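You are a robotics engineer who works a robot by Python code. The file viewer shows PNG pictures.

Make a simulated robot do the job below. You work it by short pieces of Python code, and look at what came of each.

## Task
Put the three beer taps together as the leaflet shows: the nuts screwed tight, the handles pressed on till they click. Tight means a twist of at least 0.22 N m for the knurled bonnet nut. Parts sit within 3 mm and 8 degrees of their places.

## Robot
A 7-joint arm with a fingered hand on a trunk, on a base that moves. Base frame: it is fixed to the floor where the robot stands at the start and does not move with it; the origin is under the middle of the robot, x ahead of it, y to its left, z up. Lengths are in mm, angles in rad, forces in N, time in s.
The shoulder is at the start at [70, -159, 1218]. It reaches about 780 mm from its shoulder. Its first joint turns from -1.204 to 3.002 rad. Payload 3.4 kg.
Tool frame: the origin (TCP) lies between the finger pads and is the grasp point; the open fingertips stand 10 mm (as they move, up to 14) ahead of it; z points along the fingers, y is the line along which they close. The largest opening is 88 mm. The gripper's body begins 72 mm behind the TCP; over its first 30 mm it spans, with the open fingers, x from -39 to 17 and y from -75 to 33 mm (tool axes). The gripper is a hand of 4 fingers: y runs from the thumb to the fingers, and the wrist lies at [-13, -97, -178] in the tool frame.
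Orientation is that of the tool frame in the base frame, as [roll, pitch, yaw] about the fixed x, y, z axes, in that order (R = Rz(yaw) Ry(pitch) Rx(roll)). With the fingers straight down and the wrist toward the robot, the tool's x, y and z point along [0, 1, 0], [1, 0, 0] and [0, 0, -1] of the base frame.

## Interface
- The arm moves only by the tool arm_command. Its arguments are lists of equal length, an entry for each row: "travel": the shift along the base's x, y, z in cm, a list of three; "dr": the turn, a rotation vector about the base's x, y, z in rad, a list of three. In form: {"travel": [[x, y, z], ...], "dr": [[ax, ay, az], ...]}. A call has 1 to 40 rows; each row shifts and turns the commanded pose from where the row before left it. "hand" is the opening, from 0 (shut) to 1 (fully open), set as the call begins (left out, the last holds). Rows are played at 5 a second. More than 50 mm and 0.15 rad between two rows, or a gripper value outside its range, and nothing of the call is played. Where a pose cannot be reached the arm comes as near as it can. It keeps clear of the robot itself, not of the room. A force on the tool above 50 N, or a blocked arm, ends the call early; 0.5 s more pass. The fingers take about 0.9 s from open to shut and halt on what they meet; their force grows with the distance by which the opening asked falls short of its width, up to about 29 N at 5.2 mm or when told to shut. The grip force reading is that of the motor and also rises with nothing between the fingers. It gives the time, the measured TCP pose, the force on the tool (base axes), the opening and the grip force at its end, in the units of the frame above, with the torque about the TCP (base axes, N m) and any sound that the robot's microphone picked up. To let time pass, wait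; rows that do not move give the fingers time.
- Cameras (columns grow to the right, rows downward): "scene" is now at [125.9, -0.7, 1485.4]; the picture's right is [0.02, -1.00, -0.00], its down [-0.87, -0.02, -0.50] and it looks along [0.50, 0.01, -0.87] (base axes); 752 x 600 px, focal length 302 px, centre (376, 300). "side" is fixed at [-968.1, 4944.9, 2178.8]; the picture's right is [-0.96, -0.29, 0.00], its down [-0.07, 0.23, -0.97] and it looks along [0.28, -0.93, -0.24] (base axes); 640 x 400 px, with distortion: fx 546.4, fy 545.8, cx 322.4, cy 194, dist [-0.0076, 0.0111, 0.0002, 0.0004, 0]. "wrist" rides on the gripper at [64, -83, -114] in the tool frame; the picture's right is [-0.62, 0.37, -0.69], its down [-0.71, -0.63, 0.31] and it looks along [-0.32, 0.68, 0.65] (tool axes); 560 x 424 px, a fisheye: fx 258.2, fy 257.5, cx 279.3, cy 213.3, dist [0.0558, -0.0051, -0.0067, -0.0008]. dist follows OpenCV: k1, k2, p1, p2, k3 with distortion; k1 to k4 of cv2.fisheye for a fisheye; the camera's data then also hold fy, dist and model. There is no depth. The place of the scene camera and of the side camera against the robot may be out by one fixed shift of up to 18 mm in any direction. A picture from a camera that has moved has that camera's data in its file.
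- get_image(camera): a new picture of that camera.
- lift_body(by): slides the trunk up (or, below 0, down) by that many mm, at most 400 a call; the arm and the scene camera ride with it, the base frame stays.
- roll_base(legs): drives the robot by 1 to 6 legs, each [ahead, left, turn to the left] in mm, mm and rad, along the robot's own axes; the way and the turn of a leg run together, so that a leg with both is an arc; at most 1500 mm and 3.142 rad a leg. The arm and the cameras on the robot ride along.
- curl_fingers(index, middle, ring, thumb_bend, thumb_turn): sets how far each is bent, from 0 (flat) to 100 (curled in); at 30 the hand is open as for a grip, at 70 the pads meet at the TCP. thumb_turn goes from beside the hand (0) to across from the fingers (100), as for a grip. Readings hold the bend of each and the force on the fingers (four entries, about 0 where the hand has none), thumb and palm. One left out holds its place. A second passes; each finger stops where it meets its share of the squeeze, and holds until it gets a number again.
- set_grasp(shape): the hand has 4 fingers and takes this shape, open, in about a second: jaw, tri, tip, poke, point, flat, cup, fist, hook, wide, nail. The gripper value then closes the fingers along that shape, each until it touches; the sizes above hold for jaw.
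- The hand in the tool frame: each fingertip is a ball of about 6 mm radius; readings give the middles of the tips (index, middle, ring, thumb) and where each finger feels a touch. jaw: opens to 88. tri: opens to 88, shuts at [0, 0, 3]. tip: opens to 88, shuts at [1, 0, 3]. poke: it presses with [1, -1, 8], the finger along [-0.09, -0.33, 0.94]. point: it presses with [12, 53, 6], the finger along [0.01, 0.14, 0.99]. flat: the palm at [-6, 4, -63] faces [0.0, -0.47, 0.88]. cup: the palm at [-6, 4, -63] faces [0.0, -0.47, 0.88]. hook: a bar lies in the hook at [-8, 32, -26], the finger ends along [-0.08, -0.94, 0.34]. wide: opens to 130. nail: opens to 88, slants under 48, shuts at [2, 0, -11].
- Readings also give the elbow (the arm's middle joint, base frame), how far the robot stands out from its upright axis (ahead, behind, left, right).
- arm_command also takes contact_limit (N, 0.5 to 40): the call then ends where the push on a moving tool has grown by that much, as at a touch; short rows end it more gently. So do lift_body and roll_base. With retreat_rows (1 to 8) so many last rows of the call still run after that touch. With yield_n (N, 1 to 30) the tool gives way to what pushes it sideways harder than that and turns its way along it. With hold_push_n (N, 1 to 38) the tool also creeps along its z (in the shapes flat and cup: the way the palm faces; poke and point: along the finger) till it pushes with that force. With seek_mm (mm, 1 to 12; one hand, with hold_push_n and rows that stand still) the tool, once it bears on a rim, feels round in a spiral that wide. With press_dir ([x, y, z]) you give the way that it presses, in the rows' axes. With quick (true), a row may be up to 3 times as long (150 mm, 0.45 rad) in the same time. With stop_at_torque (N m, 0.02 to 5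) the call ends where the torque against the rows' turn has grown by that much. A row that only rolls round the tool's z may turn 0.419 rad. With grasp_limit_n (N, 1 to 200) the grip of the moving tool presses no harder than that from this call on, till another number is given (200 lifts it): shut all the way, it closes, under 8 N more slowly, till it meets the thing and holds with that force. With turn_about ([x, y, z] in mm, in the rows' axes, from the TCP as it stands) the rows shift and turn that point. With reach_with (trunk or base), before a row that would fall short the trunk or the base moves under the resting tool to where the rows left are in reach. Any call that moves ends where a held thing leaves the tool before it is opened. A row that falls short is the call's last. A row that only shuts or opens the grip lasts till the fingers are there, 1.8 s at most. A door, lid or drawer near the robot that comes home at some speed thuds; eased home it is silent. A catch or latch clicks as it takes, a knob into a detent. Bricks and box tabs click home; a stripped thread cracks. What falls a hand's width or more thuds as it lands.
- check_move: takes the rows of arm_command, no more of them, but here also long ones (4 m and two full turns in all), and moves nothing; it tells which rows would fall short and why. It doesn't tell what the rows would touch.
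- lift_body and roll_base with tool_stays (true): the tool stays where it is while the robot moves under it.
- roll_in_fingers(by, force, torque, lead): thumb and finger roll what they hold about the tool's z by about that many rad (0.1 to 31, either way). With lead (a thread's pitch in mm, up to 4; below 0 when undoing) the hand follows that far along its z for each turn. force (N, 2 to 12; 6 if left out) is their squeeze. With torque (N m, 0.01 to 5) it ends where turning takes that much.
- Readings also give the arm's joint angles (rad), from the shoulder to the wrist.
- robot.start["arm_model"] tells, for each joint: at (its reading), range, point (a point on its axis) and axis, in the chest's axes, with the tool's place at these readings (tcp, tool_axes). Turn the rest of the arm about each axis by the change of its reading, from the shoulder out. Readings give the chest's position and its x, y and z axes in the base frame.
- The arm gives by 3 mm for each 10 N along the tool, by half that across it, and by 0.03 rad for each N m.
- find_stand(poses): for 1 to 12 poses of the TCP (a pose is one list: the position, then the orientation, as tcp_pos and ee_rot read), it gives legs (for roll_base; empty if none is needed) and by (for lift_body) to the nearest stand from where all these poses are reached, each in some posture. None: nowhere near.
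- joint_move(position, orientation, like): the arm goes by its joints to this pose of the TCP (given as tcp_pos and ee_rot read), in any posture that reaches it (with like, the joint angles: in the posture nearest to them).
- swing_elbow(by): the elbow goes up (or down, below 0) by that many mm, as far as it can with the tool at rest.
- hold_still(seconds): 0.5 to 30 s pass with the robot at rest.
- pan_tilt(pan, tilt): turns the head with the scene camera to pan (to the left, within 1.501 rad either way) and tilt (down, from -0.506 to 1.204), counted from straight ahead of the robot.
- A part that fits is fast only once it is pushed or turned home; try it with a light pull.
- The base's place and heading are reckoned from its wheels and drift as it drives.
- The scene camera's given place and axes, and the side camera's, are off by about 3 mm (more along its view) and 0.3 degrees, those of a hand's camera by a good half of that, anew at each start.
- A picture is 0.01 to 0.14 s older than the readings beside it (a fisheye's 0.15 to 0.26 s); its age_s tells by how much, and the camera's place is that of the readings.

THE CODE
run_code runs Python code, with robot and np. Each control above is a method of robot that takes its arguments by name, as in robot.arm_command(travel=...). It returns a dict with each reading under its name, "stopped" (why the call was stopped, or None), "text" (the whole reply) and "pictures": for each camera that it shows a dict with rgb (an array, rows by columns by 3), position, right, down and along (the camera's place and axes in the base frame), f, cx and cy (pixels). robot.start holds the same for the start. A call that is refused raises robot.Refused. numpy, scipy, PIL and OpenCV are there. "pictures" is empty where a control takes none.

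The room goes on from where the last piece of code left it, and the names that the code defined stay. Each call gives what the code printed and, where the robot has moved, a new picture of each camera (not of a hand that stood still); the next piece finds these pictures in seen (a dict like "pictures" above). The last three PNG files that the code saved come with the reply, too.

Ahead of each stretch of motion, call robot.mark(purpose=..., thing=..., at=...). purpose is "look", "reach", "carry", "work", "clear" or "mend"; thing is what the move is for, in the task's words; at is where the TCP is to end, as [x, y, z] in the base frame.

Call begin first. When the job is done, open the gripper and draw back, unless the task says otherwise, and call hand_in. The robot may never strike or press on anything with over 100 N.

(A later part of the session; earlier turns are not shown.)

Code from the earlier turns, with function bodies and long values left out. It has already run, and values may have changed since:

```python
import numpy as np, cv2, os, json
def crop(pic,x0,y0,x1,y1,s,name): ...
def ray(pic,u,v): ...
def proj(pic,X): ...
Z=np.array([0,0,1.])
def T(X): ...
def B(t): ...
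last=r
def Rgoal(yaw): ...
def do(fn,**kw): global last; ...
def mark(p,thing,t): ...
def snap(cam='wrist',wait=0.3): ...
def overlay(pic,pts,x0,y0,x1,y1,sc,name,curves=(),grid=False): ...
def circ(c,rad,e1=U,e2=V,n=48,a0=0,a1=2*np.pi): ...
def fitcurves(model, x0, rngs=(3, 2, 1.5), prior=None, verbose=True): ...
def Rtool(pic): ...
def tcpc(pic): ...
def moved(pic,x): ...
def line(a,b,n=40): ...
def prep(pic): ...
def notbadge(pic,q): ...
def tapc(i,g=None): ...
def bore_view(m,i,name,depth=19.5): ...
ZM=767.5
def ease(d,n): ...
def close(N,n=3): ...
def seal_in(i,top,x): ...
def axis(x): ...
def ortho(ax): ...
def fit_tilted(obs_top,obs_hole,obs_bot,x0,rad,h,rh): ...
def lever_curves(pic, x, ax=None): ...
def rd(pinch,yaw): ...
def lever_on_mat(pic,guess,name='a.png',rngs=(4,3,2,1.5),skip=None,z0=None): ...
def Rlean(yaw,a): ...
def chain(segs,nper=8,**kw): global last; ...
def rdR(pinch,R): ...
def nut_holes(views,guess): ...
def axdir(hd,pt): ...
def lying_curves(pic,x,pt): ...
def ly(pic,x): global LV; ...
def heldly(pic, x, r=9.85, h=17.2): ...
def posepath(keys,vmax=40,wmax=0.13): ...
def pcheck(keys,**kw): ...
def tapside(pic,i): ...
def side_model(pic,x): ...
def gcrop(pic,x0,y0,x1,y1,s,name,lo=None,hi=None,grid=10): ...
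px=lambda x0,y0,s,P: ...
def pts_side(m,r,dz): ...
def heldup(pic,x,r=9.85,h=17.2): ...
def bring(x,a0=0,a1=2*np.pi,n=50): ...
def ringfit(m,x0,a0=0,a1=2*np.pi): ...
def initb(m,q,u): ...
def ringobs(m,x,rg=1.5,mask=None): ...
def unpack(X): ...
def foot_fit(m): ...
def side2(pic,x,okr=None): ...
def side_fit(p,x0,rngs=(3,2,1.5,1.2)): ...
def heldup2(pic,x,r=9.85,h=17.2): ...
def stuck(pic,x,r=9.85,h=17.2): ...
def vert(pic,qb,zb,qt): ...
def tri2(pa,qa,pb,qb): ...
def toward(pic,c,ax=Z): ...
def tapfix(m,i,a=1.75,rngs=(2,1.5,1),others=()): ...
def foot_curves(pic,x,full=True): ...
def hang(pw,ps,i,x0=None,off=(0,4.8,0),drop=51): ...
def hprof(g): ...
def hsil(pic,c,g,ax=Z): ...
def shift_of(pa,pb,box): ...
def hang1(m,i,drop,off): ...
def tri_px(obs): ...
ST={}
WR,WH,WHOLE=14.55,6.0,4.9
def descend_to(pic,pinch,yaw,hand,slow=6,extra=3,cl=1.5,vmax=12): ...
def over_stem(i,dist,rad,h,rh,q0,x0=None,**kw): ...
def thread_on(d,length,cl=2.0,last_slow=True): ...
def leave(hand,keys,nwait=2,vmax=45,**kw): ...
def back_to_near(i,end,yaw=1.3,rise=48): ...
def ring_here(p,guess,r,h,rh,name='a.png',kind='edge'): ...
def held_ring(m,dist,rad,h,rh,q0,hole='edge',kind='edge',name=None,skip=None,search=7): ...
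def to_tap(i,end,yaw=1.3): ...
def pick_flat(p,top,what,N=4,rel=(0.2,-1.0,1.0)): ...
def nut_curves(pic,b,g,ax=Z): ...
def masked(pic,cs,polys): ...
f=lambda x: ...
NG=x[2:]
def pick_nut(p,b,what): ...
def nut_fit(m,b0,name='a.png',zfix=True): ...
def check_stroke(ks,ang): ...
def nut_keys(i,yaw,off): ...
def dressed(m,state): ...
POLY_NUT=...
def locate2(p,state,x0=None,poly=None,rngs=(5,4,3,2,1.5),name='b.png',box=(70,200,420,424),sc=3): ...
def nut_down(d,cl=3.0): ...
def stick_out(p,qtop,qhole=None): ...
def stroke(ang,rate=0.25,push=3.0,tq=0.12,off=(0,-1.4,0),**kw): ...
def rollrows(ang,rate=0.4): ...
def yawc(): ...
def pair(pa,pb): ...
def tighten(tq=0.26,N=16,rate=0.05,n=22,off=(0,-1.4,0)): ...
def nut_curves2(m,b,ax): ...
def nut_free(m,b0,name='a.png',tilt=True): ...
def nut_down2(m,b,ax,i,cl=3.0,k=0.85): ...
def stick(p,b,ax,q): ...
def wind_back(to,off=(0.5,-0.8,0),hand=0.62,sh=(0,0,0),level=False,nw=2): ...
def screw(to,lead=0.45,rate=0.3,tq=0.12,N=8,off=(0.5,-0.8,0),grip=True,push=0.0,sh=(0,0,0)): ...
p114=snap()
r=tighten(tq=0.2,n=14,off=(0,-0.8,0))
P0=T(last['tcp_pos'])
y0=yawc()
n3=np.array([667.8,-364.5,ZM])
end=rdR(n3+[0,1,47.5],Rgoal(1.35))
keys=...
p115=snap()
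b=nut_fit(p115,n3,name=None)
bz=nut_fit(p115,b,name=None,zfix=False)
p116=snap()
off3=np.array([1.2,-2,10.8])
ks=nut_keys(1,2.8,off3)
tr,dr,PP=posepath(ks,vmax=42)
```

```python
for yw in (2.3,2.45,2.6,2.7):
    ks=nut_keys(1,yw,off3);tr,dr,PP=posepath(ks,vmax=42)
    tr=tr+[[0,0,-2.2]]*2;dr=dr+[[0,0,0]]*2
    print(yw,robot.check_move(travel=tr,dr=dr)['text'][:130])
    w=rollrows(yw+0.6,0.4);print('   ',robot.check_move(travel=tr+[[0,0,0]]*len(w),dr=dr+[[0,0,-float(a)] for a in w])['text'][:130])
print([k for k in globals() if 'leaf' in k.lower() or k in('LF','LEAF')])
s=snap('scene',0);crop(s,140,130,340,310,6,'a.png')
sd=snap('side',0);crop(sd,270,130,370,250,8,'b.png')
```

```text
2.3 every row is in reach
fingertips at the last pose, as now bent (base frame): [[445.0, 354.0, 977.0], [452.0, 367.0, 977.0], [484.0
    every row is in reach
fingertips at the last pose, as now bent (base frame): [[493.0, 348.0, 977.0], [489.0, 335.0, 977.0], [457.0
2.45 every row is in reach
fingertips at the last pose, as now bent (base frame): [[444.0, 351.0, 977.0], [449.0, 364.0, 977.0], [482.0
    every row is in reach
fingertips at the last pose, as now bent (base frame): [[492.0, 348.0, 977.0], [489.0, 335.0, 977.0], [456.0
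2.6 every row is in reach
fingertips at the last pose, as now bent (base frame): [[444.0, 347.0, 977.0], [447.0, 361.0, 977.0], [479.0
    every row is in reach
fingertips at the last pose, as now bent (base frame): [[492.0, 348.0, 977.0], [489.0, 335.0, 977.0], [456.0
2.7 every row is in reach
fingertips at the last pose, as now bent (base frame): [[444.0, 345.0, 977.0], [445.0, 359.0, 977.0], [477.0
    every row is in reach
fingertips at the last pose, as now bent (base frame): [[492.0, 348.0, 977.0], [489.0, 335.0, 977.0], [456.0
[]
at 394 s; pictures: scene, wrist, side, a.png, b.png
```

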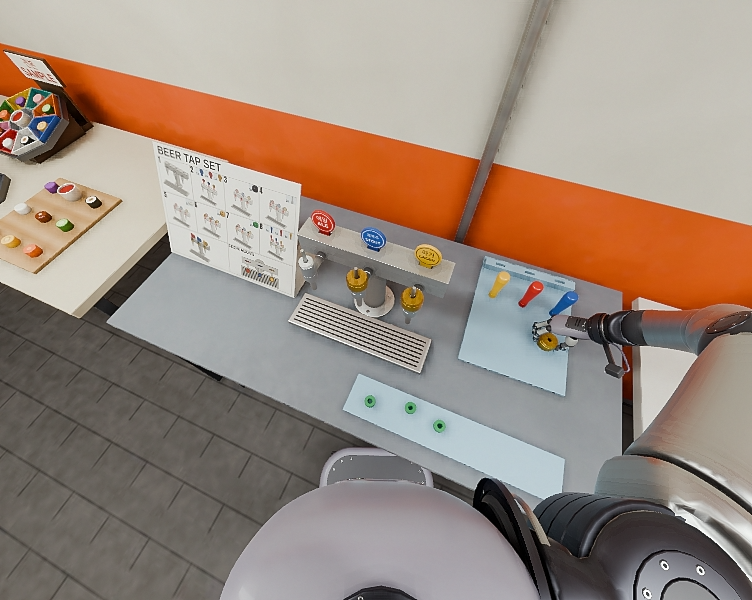

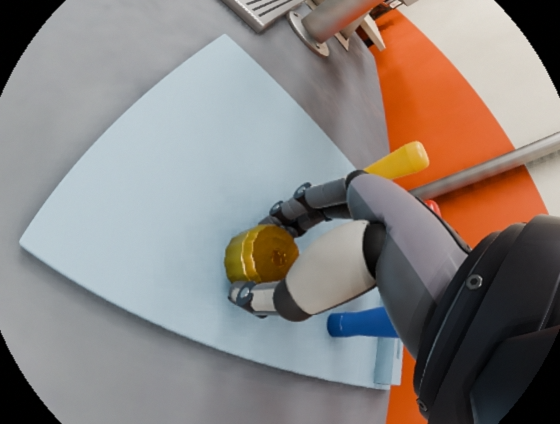

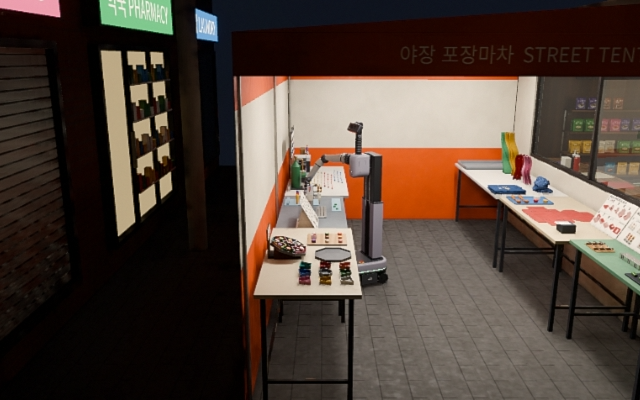

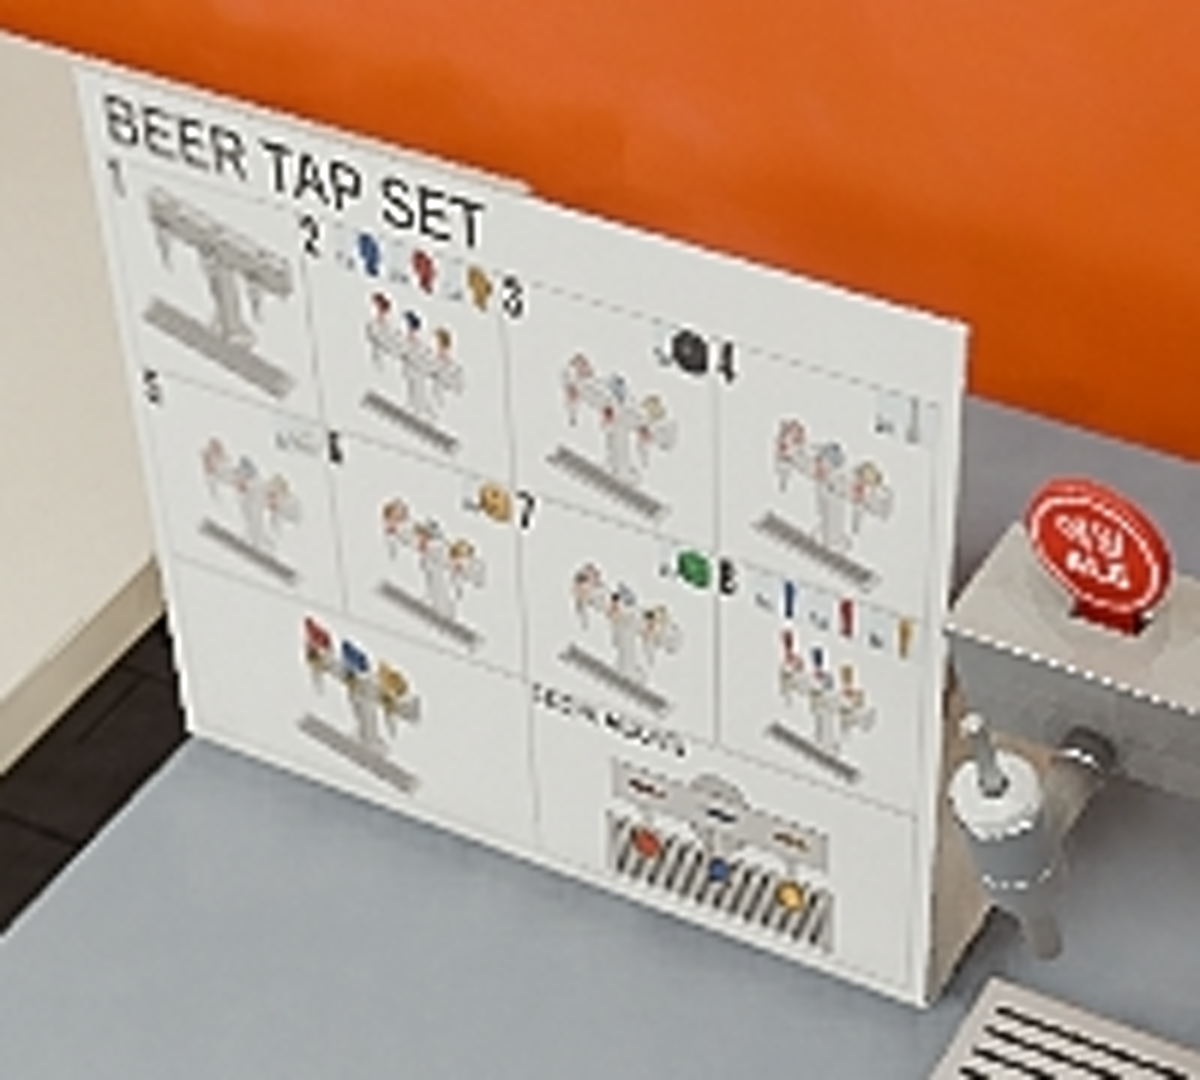

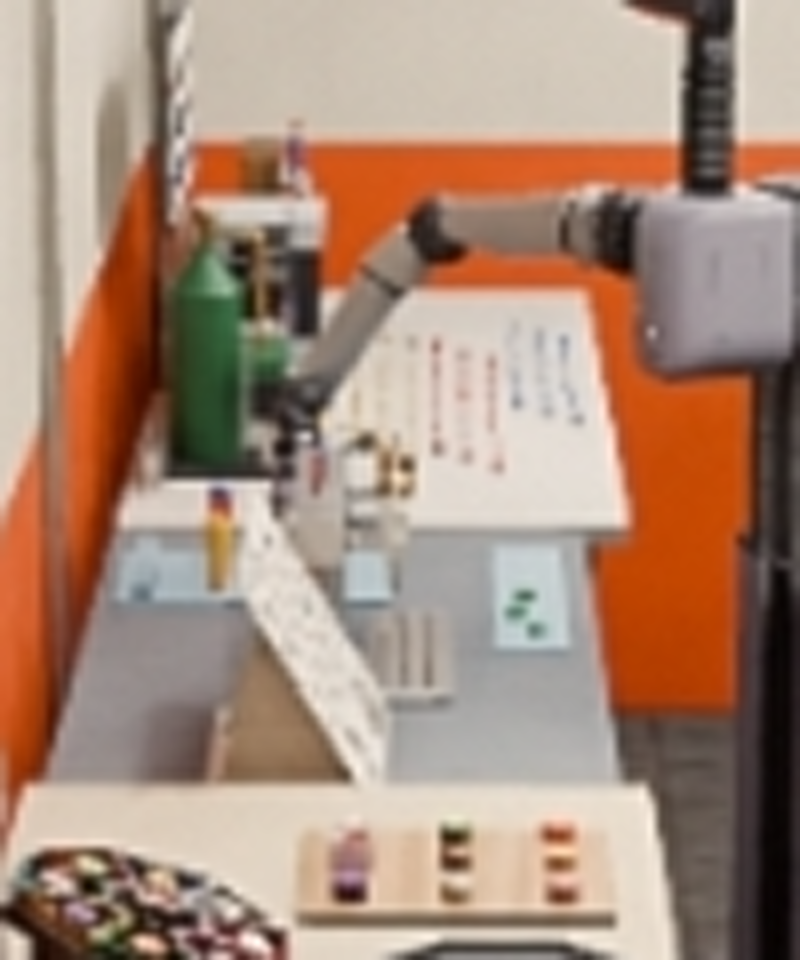

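```python
def onplane(p,q,k,val):
    o,d=ray(p,*q);o=T(o);d=T(d);return o+d*(val-o[k])/d[k]
br=onplane(s,px(140,130,6,(925,1005)),2,765);bl=onplane(s,px(140,130,6,(190,730)),2,765);print(br,bl)
tr_=onplane(s,px(140,130,6,(968,325)),1,br[1]);tl=onplane(s,px(140,130,6,(75,65)),1,bl[1]);print(tr_,tl)
# in the wrist picture p114
E=np.array([br+(tr_-br)*a for a in np.linspace(0,1,30)])
overlay(p114,[],0,0,400,220,3,'a.png',[np.array([B(e) for e in E])])
```

```text
[556.71 285.45 765.  ] [563.18 710.12 765.  ]
[ 713.6   285.45 1021.96] [ 717.25  710.12 1025.12]
at 394 s; pictures: a.png
```

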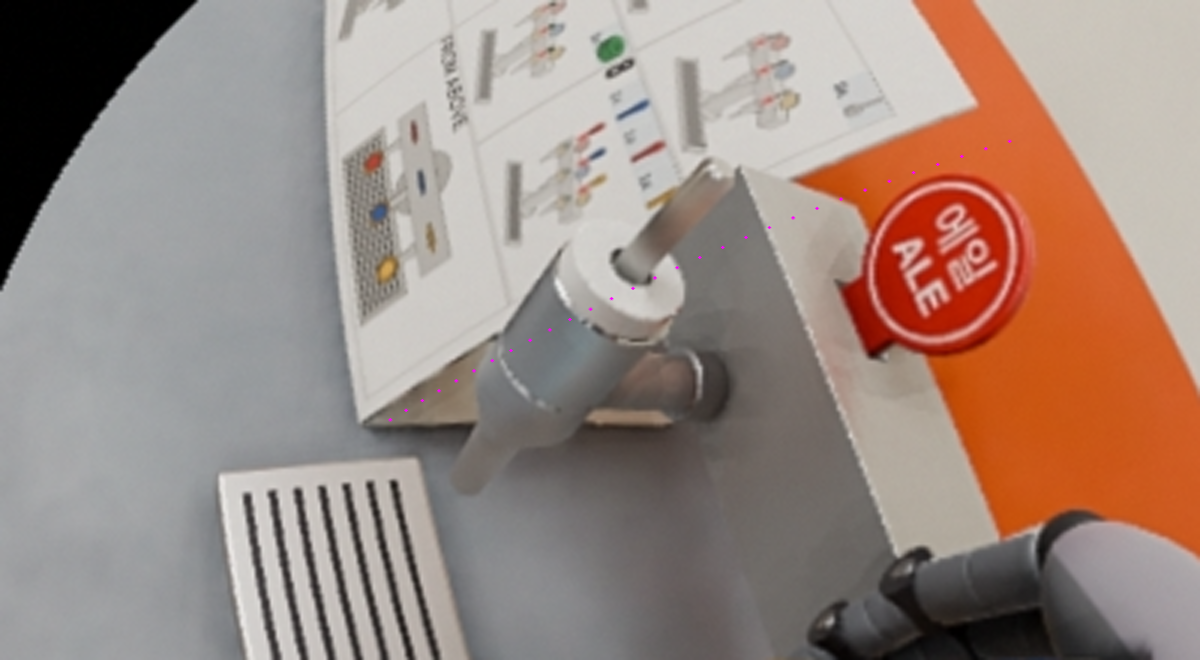

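```python
def tri_rays(rs):
    A=np.zeros((3,3));bb=np.zeros(3)
    for o,d in rs:
        d=d/np.linalg.norm(d);M=np.eye(3)-np.outer(d,d);A+=M;bb+=M@o
    return T(np.linalg.solve(A,bb))
c=tri_rays([ray(s,*px(140,130,6,(968,325))),ray(p114,*px(0,0,3,(976,104)))]);print('leaflet top corner',c)
assert c[2]<1050 and c[0]>670
ks=nut_keys(1,2.6,off3);tr,dr,PP=posepath(ks,vmax=42);t=robot.check_move(travel=tr,dr=dr)['text'];assert t.startswith('every row')
mark('carry','third bonnet nut to tap 1',ks[-1][0]+[0,0,-42])
do('arm_command',travel=tr,dr=dr,hand=0,grasp_limit_n=10)
p117=snap();m,x=locate2(p117,{1:'w',2:'n',3:'n'},box=(0,120,420,424))
b=nut_fit(m,tcpc(m)+T(Rtool(m)@off3),name=None);b_,ax_=nut_free(m,b);print(tapc(1)-b_, ST[1]-(b_+T(ax_)*20))
```

```text
leaflet top corner [ 706.02  292.17 1022.09]
t399.1 T [ 550.37  197.1  1024.7 ] yaw 2.601 tilt [0.0, 0.003] F [ 0.16 -0.15 -0.6 ] M [-0.03, -0.01, 0.04] open 33.6 grip 10.5 [4.2, 4.6, 0.0, 0.1, 9.0, 0.0] stop: None
   | touch: [[6.2, 18.9, 4.4], [-6.4, 20.0, 4.1], -, [0.0, -21.2, 2.4]]
   | joints allow a turn about the tool's z of: [1.222, 0.0]
fit [-0.94  5.79 -0.29 -0.    0.    0.  ] med px 0.17
corr [-0.94  5.79 -0.29] [-0.14  1.9   1.77] pinch [ 546.3   202.04 1020.54]
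fit [548.27 204.03] med px 0.08
nut bottom [ 548.27  204.03 1009.74] tool [-2.68 -0.7  10.81]
fit [ 548.26  202.13 1011.34    0.03    0.  ] med px 0.09
nut bottom [ 548.26  202.13 1011.34] tool [-1.05 -1.66  9.21] tilt [1.82 0.25]
[  0.02  -5.47 -37.12] [ -0.56  -5.76 -16.05]
at 399 s; pictures: scene, wrist, side, b.png, a.png
```

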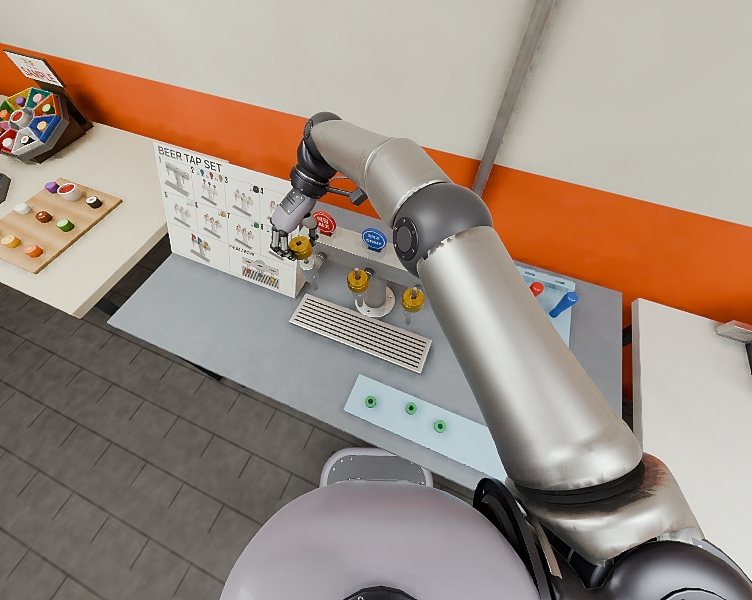

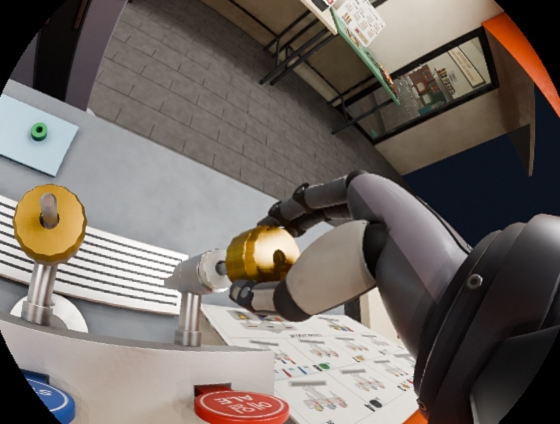

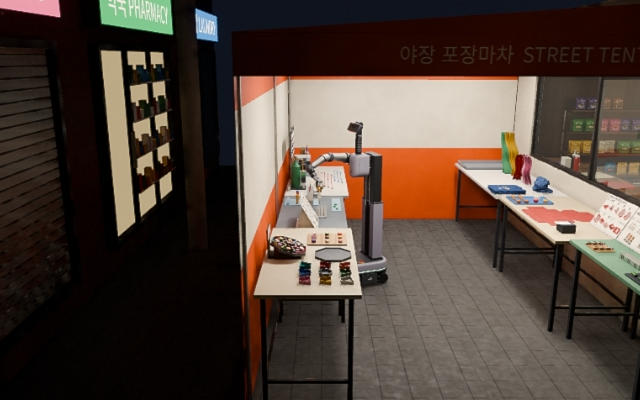

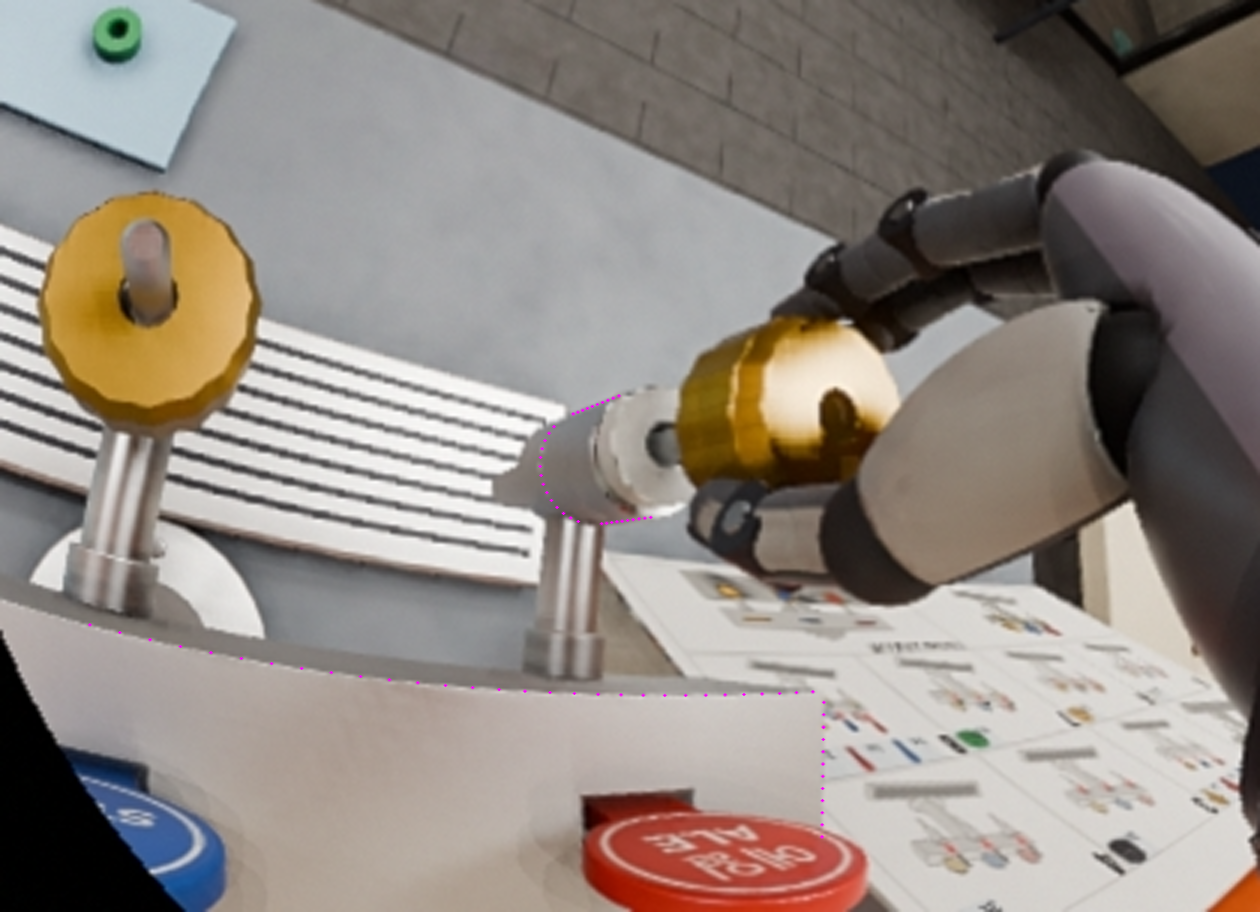

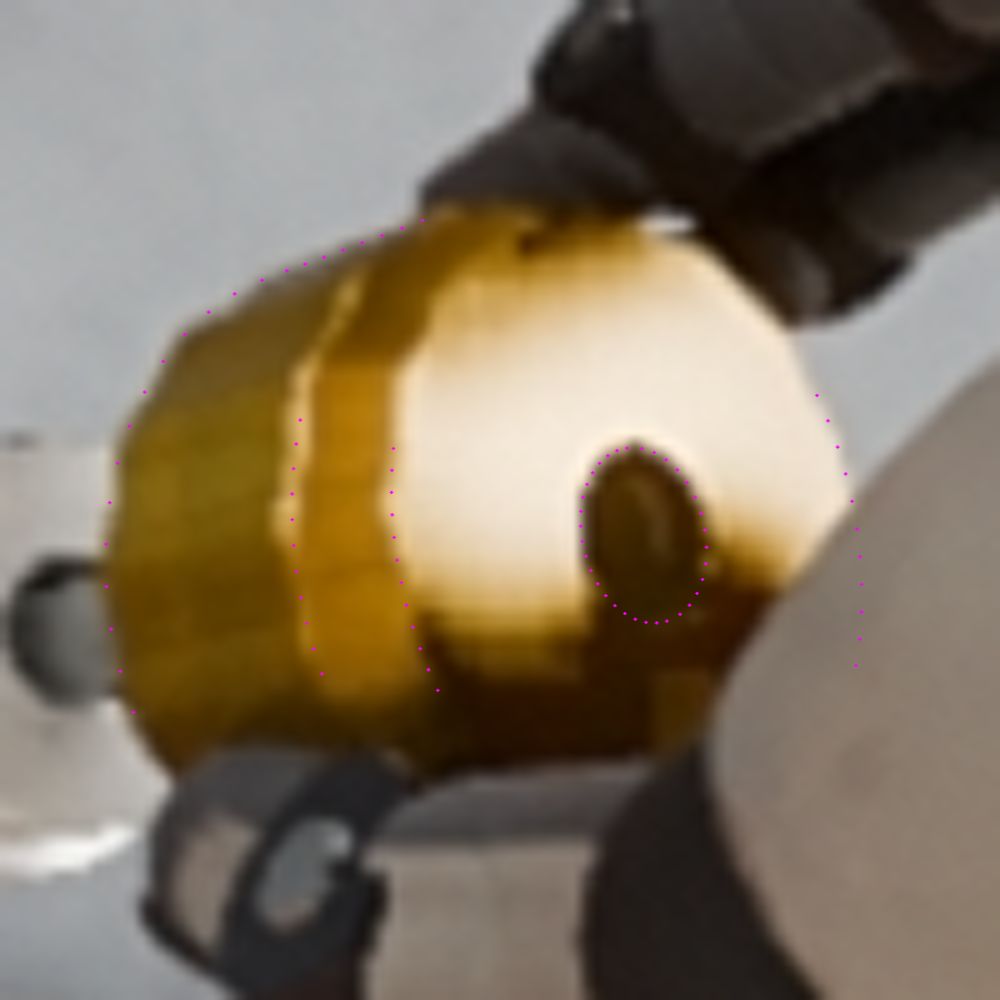

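```python
NT=41.2-29.5   # seated nut's top over the rim
def seated(i): return tapc(i)+[0,0,NT-NG[3]]
c=B(seated(2));d,s_=toward(m,c)
cs=[circ(c+NG[1]*Z,NG[0],d,s_,40,0,2*np.pi),circ(c+NG[3]*Z,NG[2],d,s_,40,0,2*np.pi),circ(c+NG[3]*Z,NG[4],d,s_,20,0,2*np.pi),circ(c,NG[0],d,s_,20,-1.3,1.3),circ(B(ST[2]),3.4,d,s_,12,0,2*np.pi)]
overlay(m,[],0,170,110,280,9,'a.png',cs)
c=B(tapc(1));d,s_=toward(m,c)
overlay(m,[],160,220,270,320,9,'b.png',[circ(c+WH*Z,WR,d,s_,40,0,2*np.pi),circ(c,15.5,d,s_,20,-1.5,1.5),circ(c+WH*Z,5,d,s_,20,0,2*np.pi)])
```

```text
at 399 s; pictures: a.png, b.png
```

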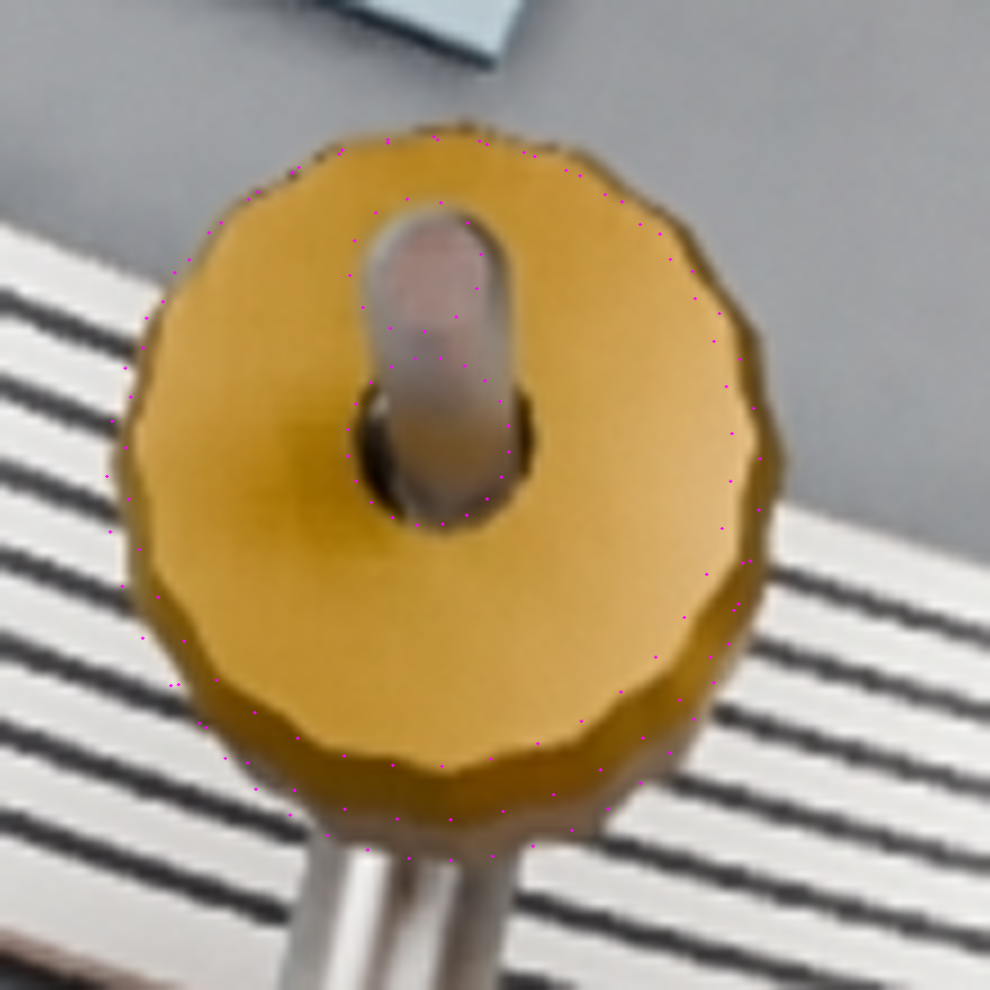

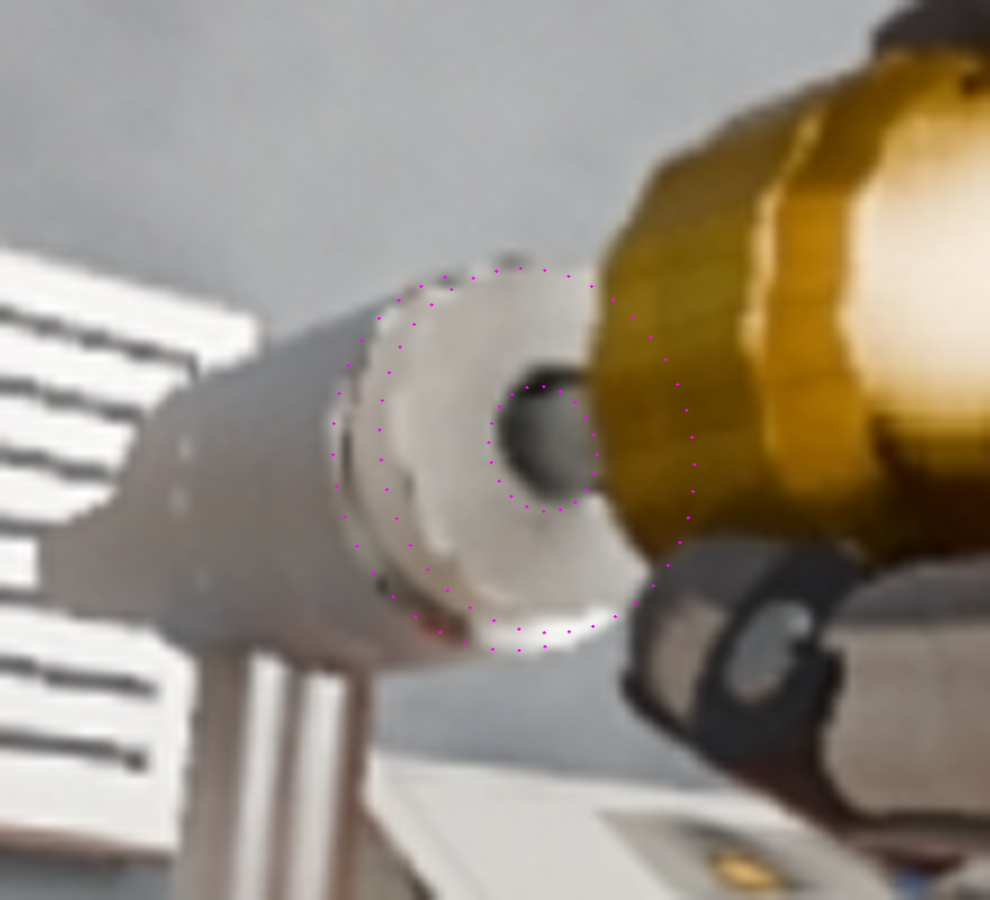

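```python
print(POLY_NUT.reshape(-1,2).tolist())
def seated_curves(m,i,state):
    c=B(seated(i));d,s_=toward(m,c);o=m['position']-c;el=np.arctan2(o[2]-20,np.linalg.norm(o[:2]))
    cs=[(circ(c+NG[3]*Z,NG[2]-.1,d,s_,24,1.75,2*np.pi-1.75),'edge')] if el<1.1 else []
    if el<1.1:
        cs.append((circ(c,NG[0]-.15,d,s_,20,-1.2,1.2),'edge'))
        D=np.linalg.norm(o[:2]);a=np.arccos(NG[0]/D)
        for sg in(1,-1):
            e=c+(NG[0]-.15)*(np.cos(a)*d+sg*np.sin(a)*s_);cs.append((line(e+2*Z,e+15*Z,6),'edge'))
    else:
        for a0,a1 in((1.1,2.2),(-2.2,-1.1)):cs.append((circ(c+NG[1]*Z,NG[0]-.15,d,s_,12,a0,a1),'edge'))
        cs.append((circ(c+NG[3]*Z,NG[2]+.1,d,s_,12,2.6,2*np.pi-2.6),'edge'))
        cs.append((circ(c+NG[3]*Z,NG[2]-.1,d,s_,12,-.8,.8),'edge'))
    return cs
def locate3(p,state,x0=None,poly=None,rngs=(4,3,2,1.5),name='b.png',box=(0,120,420,424),sc=3,skip=()):
    prep(p);poly=POLY_NUT if poly is None else poly;x0=np.r_[0,1.5,0,0,0,0.002] if x0 is None else x0;m0=moved(p,x0);use=[]
    cs=dressed(m0,state)
    for i in(1,2,3):
        if state[i]!='w' and i not in skip:cs+=seated_curves(m0,i,state)
    for C,k in cs:
        q=proj(m0,C);ok=np.array([cv2.pointPolygonTest(poly,(float(a),float(b)),True)<-2 and 6<a<554 and 6<b<418 and np.hypot(a-279,b-213)<285 for a,b in q])
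        if ok.sum()>3:
            ok&=notbadge(m0,q+[2,2])&notbadge(m0,q-[2,2]) if k!='nut' else True
            if ok.sum()>3:use.append((C[ok],k))
    x=fitcurves(lambda x:[(moved(p,x),C,k) for C,k in use],x0,rngs=rngs,prior=lambda x:np.r_[(x[:3]-[0,1,0])/3,x[3:]/0.004]*.6)
    m=moved(p,x);print('corr',x[:3],T(x[3:])*1000,'pinch',tcpc(m))
    if name:overlay(m,[],*box,sc,name,[C for C,k in use])
    return m,x
m3,x3=locate3(p117,{1:'w',2:'n',3:'n'},x0=x)
b_,ax_=nut_free(m3,tcpc(m3)+T(Rtool(m3)@np.array([-1.05,-1.66,9.2])),name=None);print(tapc(1)-b_, ST[1]-(b_+T(ax_)*20))
```

```text
[[216, 262], [222, 240], [250, 222], [266, 214], [275, 196], [300, 178], [356, 166], [420, 194], [478, 240], [560, 205], [560, 424], [408, 424], [410, 350], [376, 290], [300, 328], [245, 320], [226, 300], [226, 286]]
fit [-0.84  5.83 -0.32 -0.    0.    0.  ] med px 0.17
corr [-0.84  5.83 -0.32] [-0.14  2.55  1.6 ] pinch [ 546.34  202.1  1020.54]
fit [ 548.29  202.17 1011.36    0.03    0.01] med px 0.06
nut bottom [ 548.29  202.17 1011.36] tool [-1.04 -1.66  9.18] tilt [1.81 0.35]
[ -0.01  -5.51 -37.14] [ -0.62  -5.78 -16.07]
at 399 s; pictures: b.png
```

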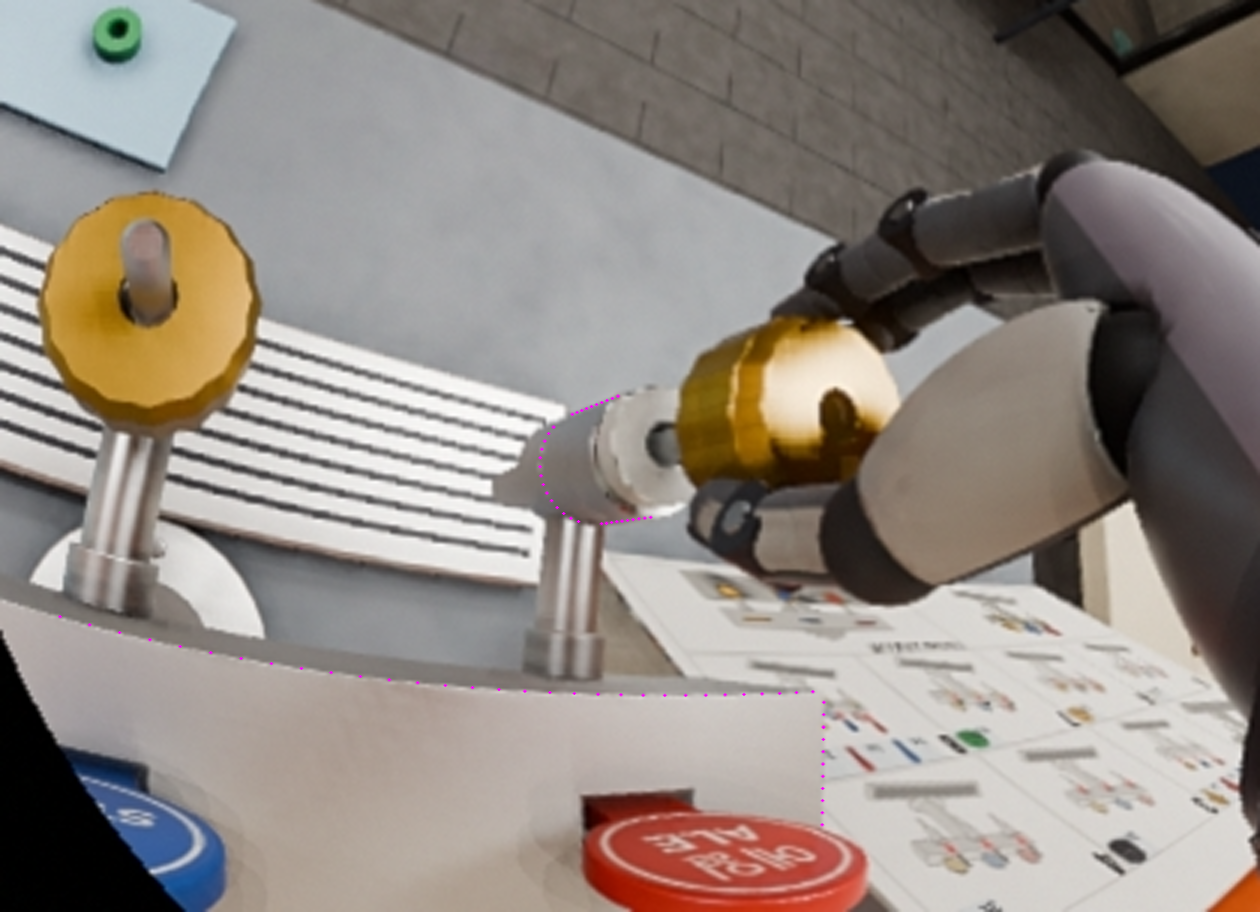

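```python
def locate3(p,state,x0=None,poly=None,rngs=(4,3,2,1.5),name='b.png',box=(0,120,420,424),sc=3,skip=(),extra=None):
    prep(p);poly=POLY_NUT if poly is None else poly;x0=np.r_[0,1.5,0,0,0,0.002] if x0 is None else x0;m0=moved(p,x0);use=[]
    cs=[(C,k,True) for C,k in dressed(m0,state)]
    for i in(1,2,3):
        if state[i]!='w' and i not in skip:cs+=[(C,k,False) for C,k in seated_curves(m0,i,state)]
    if extra:cs+=[(C,k,False) for C,k in extra(m0)]
    for C,k,nb in cs:
        q=proj(m0,C);ok=np.array([cv2.pointPolygonTest(poly,(float(a),float(b)),True)<-2 and 6<a<554 and 6<b<418 and np.hypot(a-279,b-213)<285 for a,b in q])
        if ok.sum()>3:
            if nb:ok&=notbadge(m0,q+[2,2])&notbadge(m0,q-[2,2])
            if ok.sum()>3:use.append((C[ok],k))
    x=fitcurves(lambda x:[(moved(p,x),C,k) for C,k in use],x0,rngs=rngs,prior=lambda x:np.r_[(x[:3]-[0,1,0])/3,x[3:]/0.004]*.6)
    m=moved(p,x);print('corr',x[:3],T(x[3:])*1000,'pinch',tcpc(m))
    if name:overlay(m,[],*box,sc,name,[C for C,k in use])
    return m,x
m3,x3=locate3(p117,{1:'w',2:'n',3:'n'},x0=x+[0,-1,1,0,0,0])
b_,ax_=nut_free(m3,tcpc(m3)+T(Rtool(m3)@np.array([-1.05,-1.66,9.2])),name=None);print(tapc(1)-b_, ST[1]-(b_+T(ax_)*20))
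```

```text
fit [-1.69  2.52 -1.72  0.01  0.    0.  ] med px 0.20
corr [-1.69  2.52 -1.72] [14.53 -3.52  2.26] pinch [ 546.13  200.46 1020.35]
fit [ 548.13  200.67 1011.18    0.03    0.01] med px 0.06
nut bottom [ 548.13  200.67 1011.18] tool [-1.04 -1.66  9.18] tilt [1.81 0.35]
[  0.14  -4.01 -36.97] [ -0.35  -3.98 -15.9 ]
at 399 s; pictures: b.png
```

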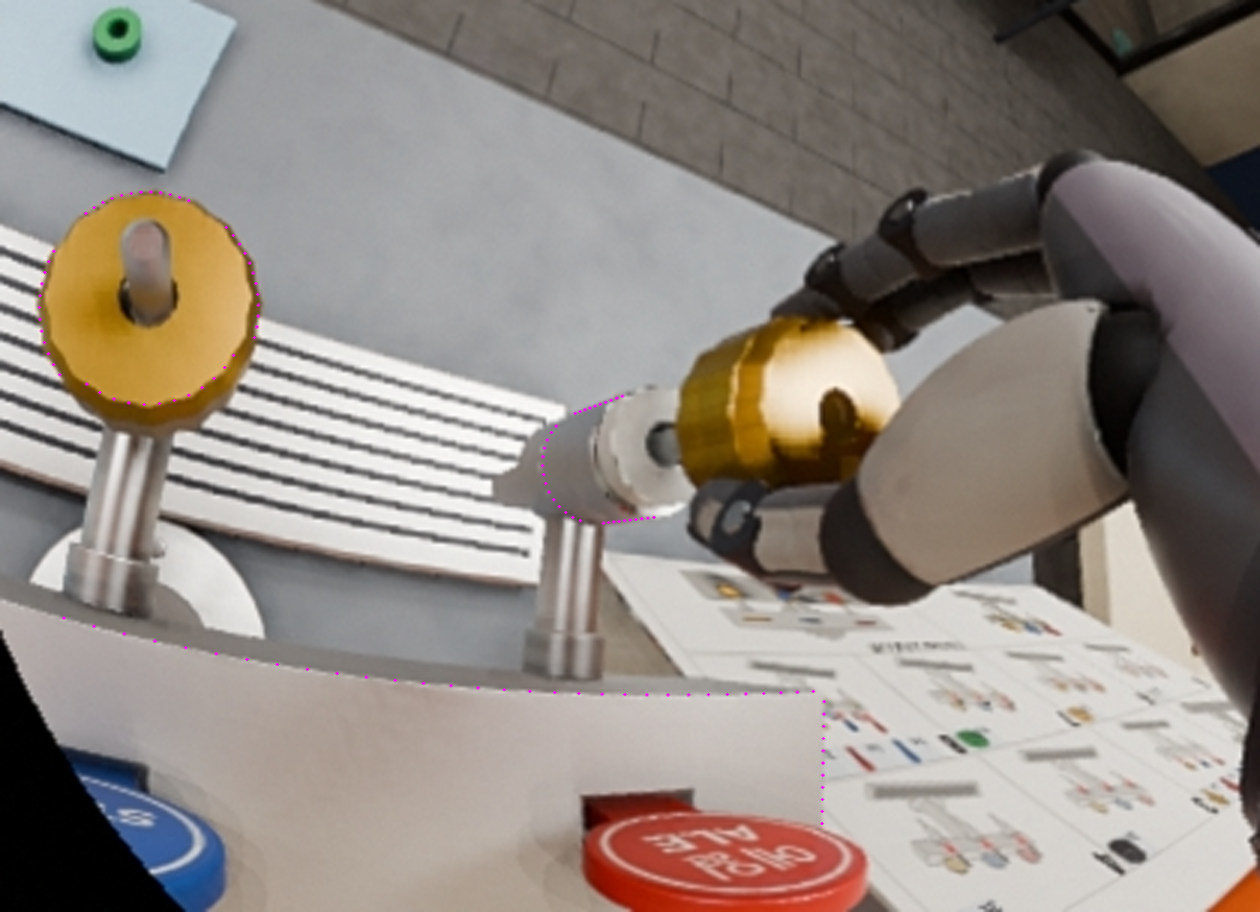

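```python
bA,axA=nut_free(m,tcpc(m)+T(Rtool(m)@np.array([-1.05,-1.66,9.2])),name=None)
z0=T(last['tcp_pos'])[2]
r,taT=nut_down2(m,bA+[-0.05,-0.8,0],axA,1,k=0.6);print('went down',z0-T(last['tcp_pos'])[2],'of',bA[2]-tapc(1)[2])
p118=snap();b2_,ax2_=nut_free(p118,tcpc(p118)+T(Rtool(p118)@np.array([-1.0,-1.7,9.2])));print('axis',T(ax2_))
crop(p118,150,170,370,350,5,'b.png')
```

```text
fit [ 548.25  202.12 1011.37    0.03    0.01] med px 0.06
nut bottom [ 548.25  202.12 1011.37] tool [-1.04 -1.66  9.18] tilt [1.81 0.35]
shift [-0.44 -5.  ] turn [ 0.91 -0.5   0.  ] about [-0.57 -0.34 -8.41]
t402.8 T [548.44 189.74 982.6 ] yaw 2.604 tilt [0.008, 0.015] F [0.21 1.71 1.5 ] M [-0.01, -0.01, -0.01] open 33.6 grip 10.1 [4.7, 5.2, 0.0, 0.1, 9.2, 0.0] stop: stopped in row 16: the force on the tool changed by as much as was asked; the commanded pose now lies on the row's line, as far along as the tool got
   | touch: [[5.3, 18.2, 3.3], [-6.7, 20.6, 2.3], -, [0.1, -20.2, 2.3]]
   | joints allow a turn about the tool's z of: [1.396, -0.175]
   | stopped in row 16: the force on the tool changed by as much as was asked; the commanded pose now lies on the row's line, as far along as the tool got
went down 42.10000000000002 of 37.14804734515667
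fit [549.5  193.08 972.32   0.    -0.01] med px 0.09
nut bottom [549.5  193.08 972.32] tool [-1.53 -2.02  8.06] tilt [ 0.14 -0.58]
axis [-0.01 -0.01  1.  ]
at 403 s; pictures: scene, wrist, side, a.png, b.png
```

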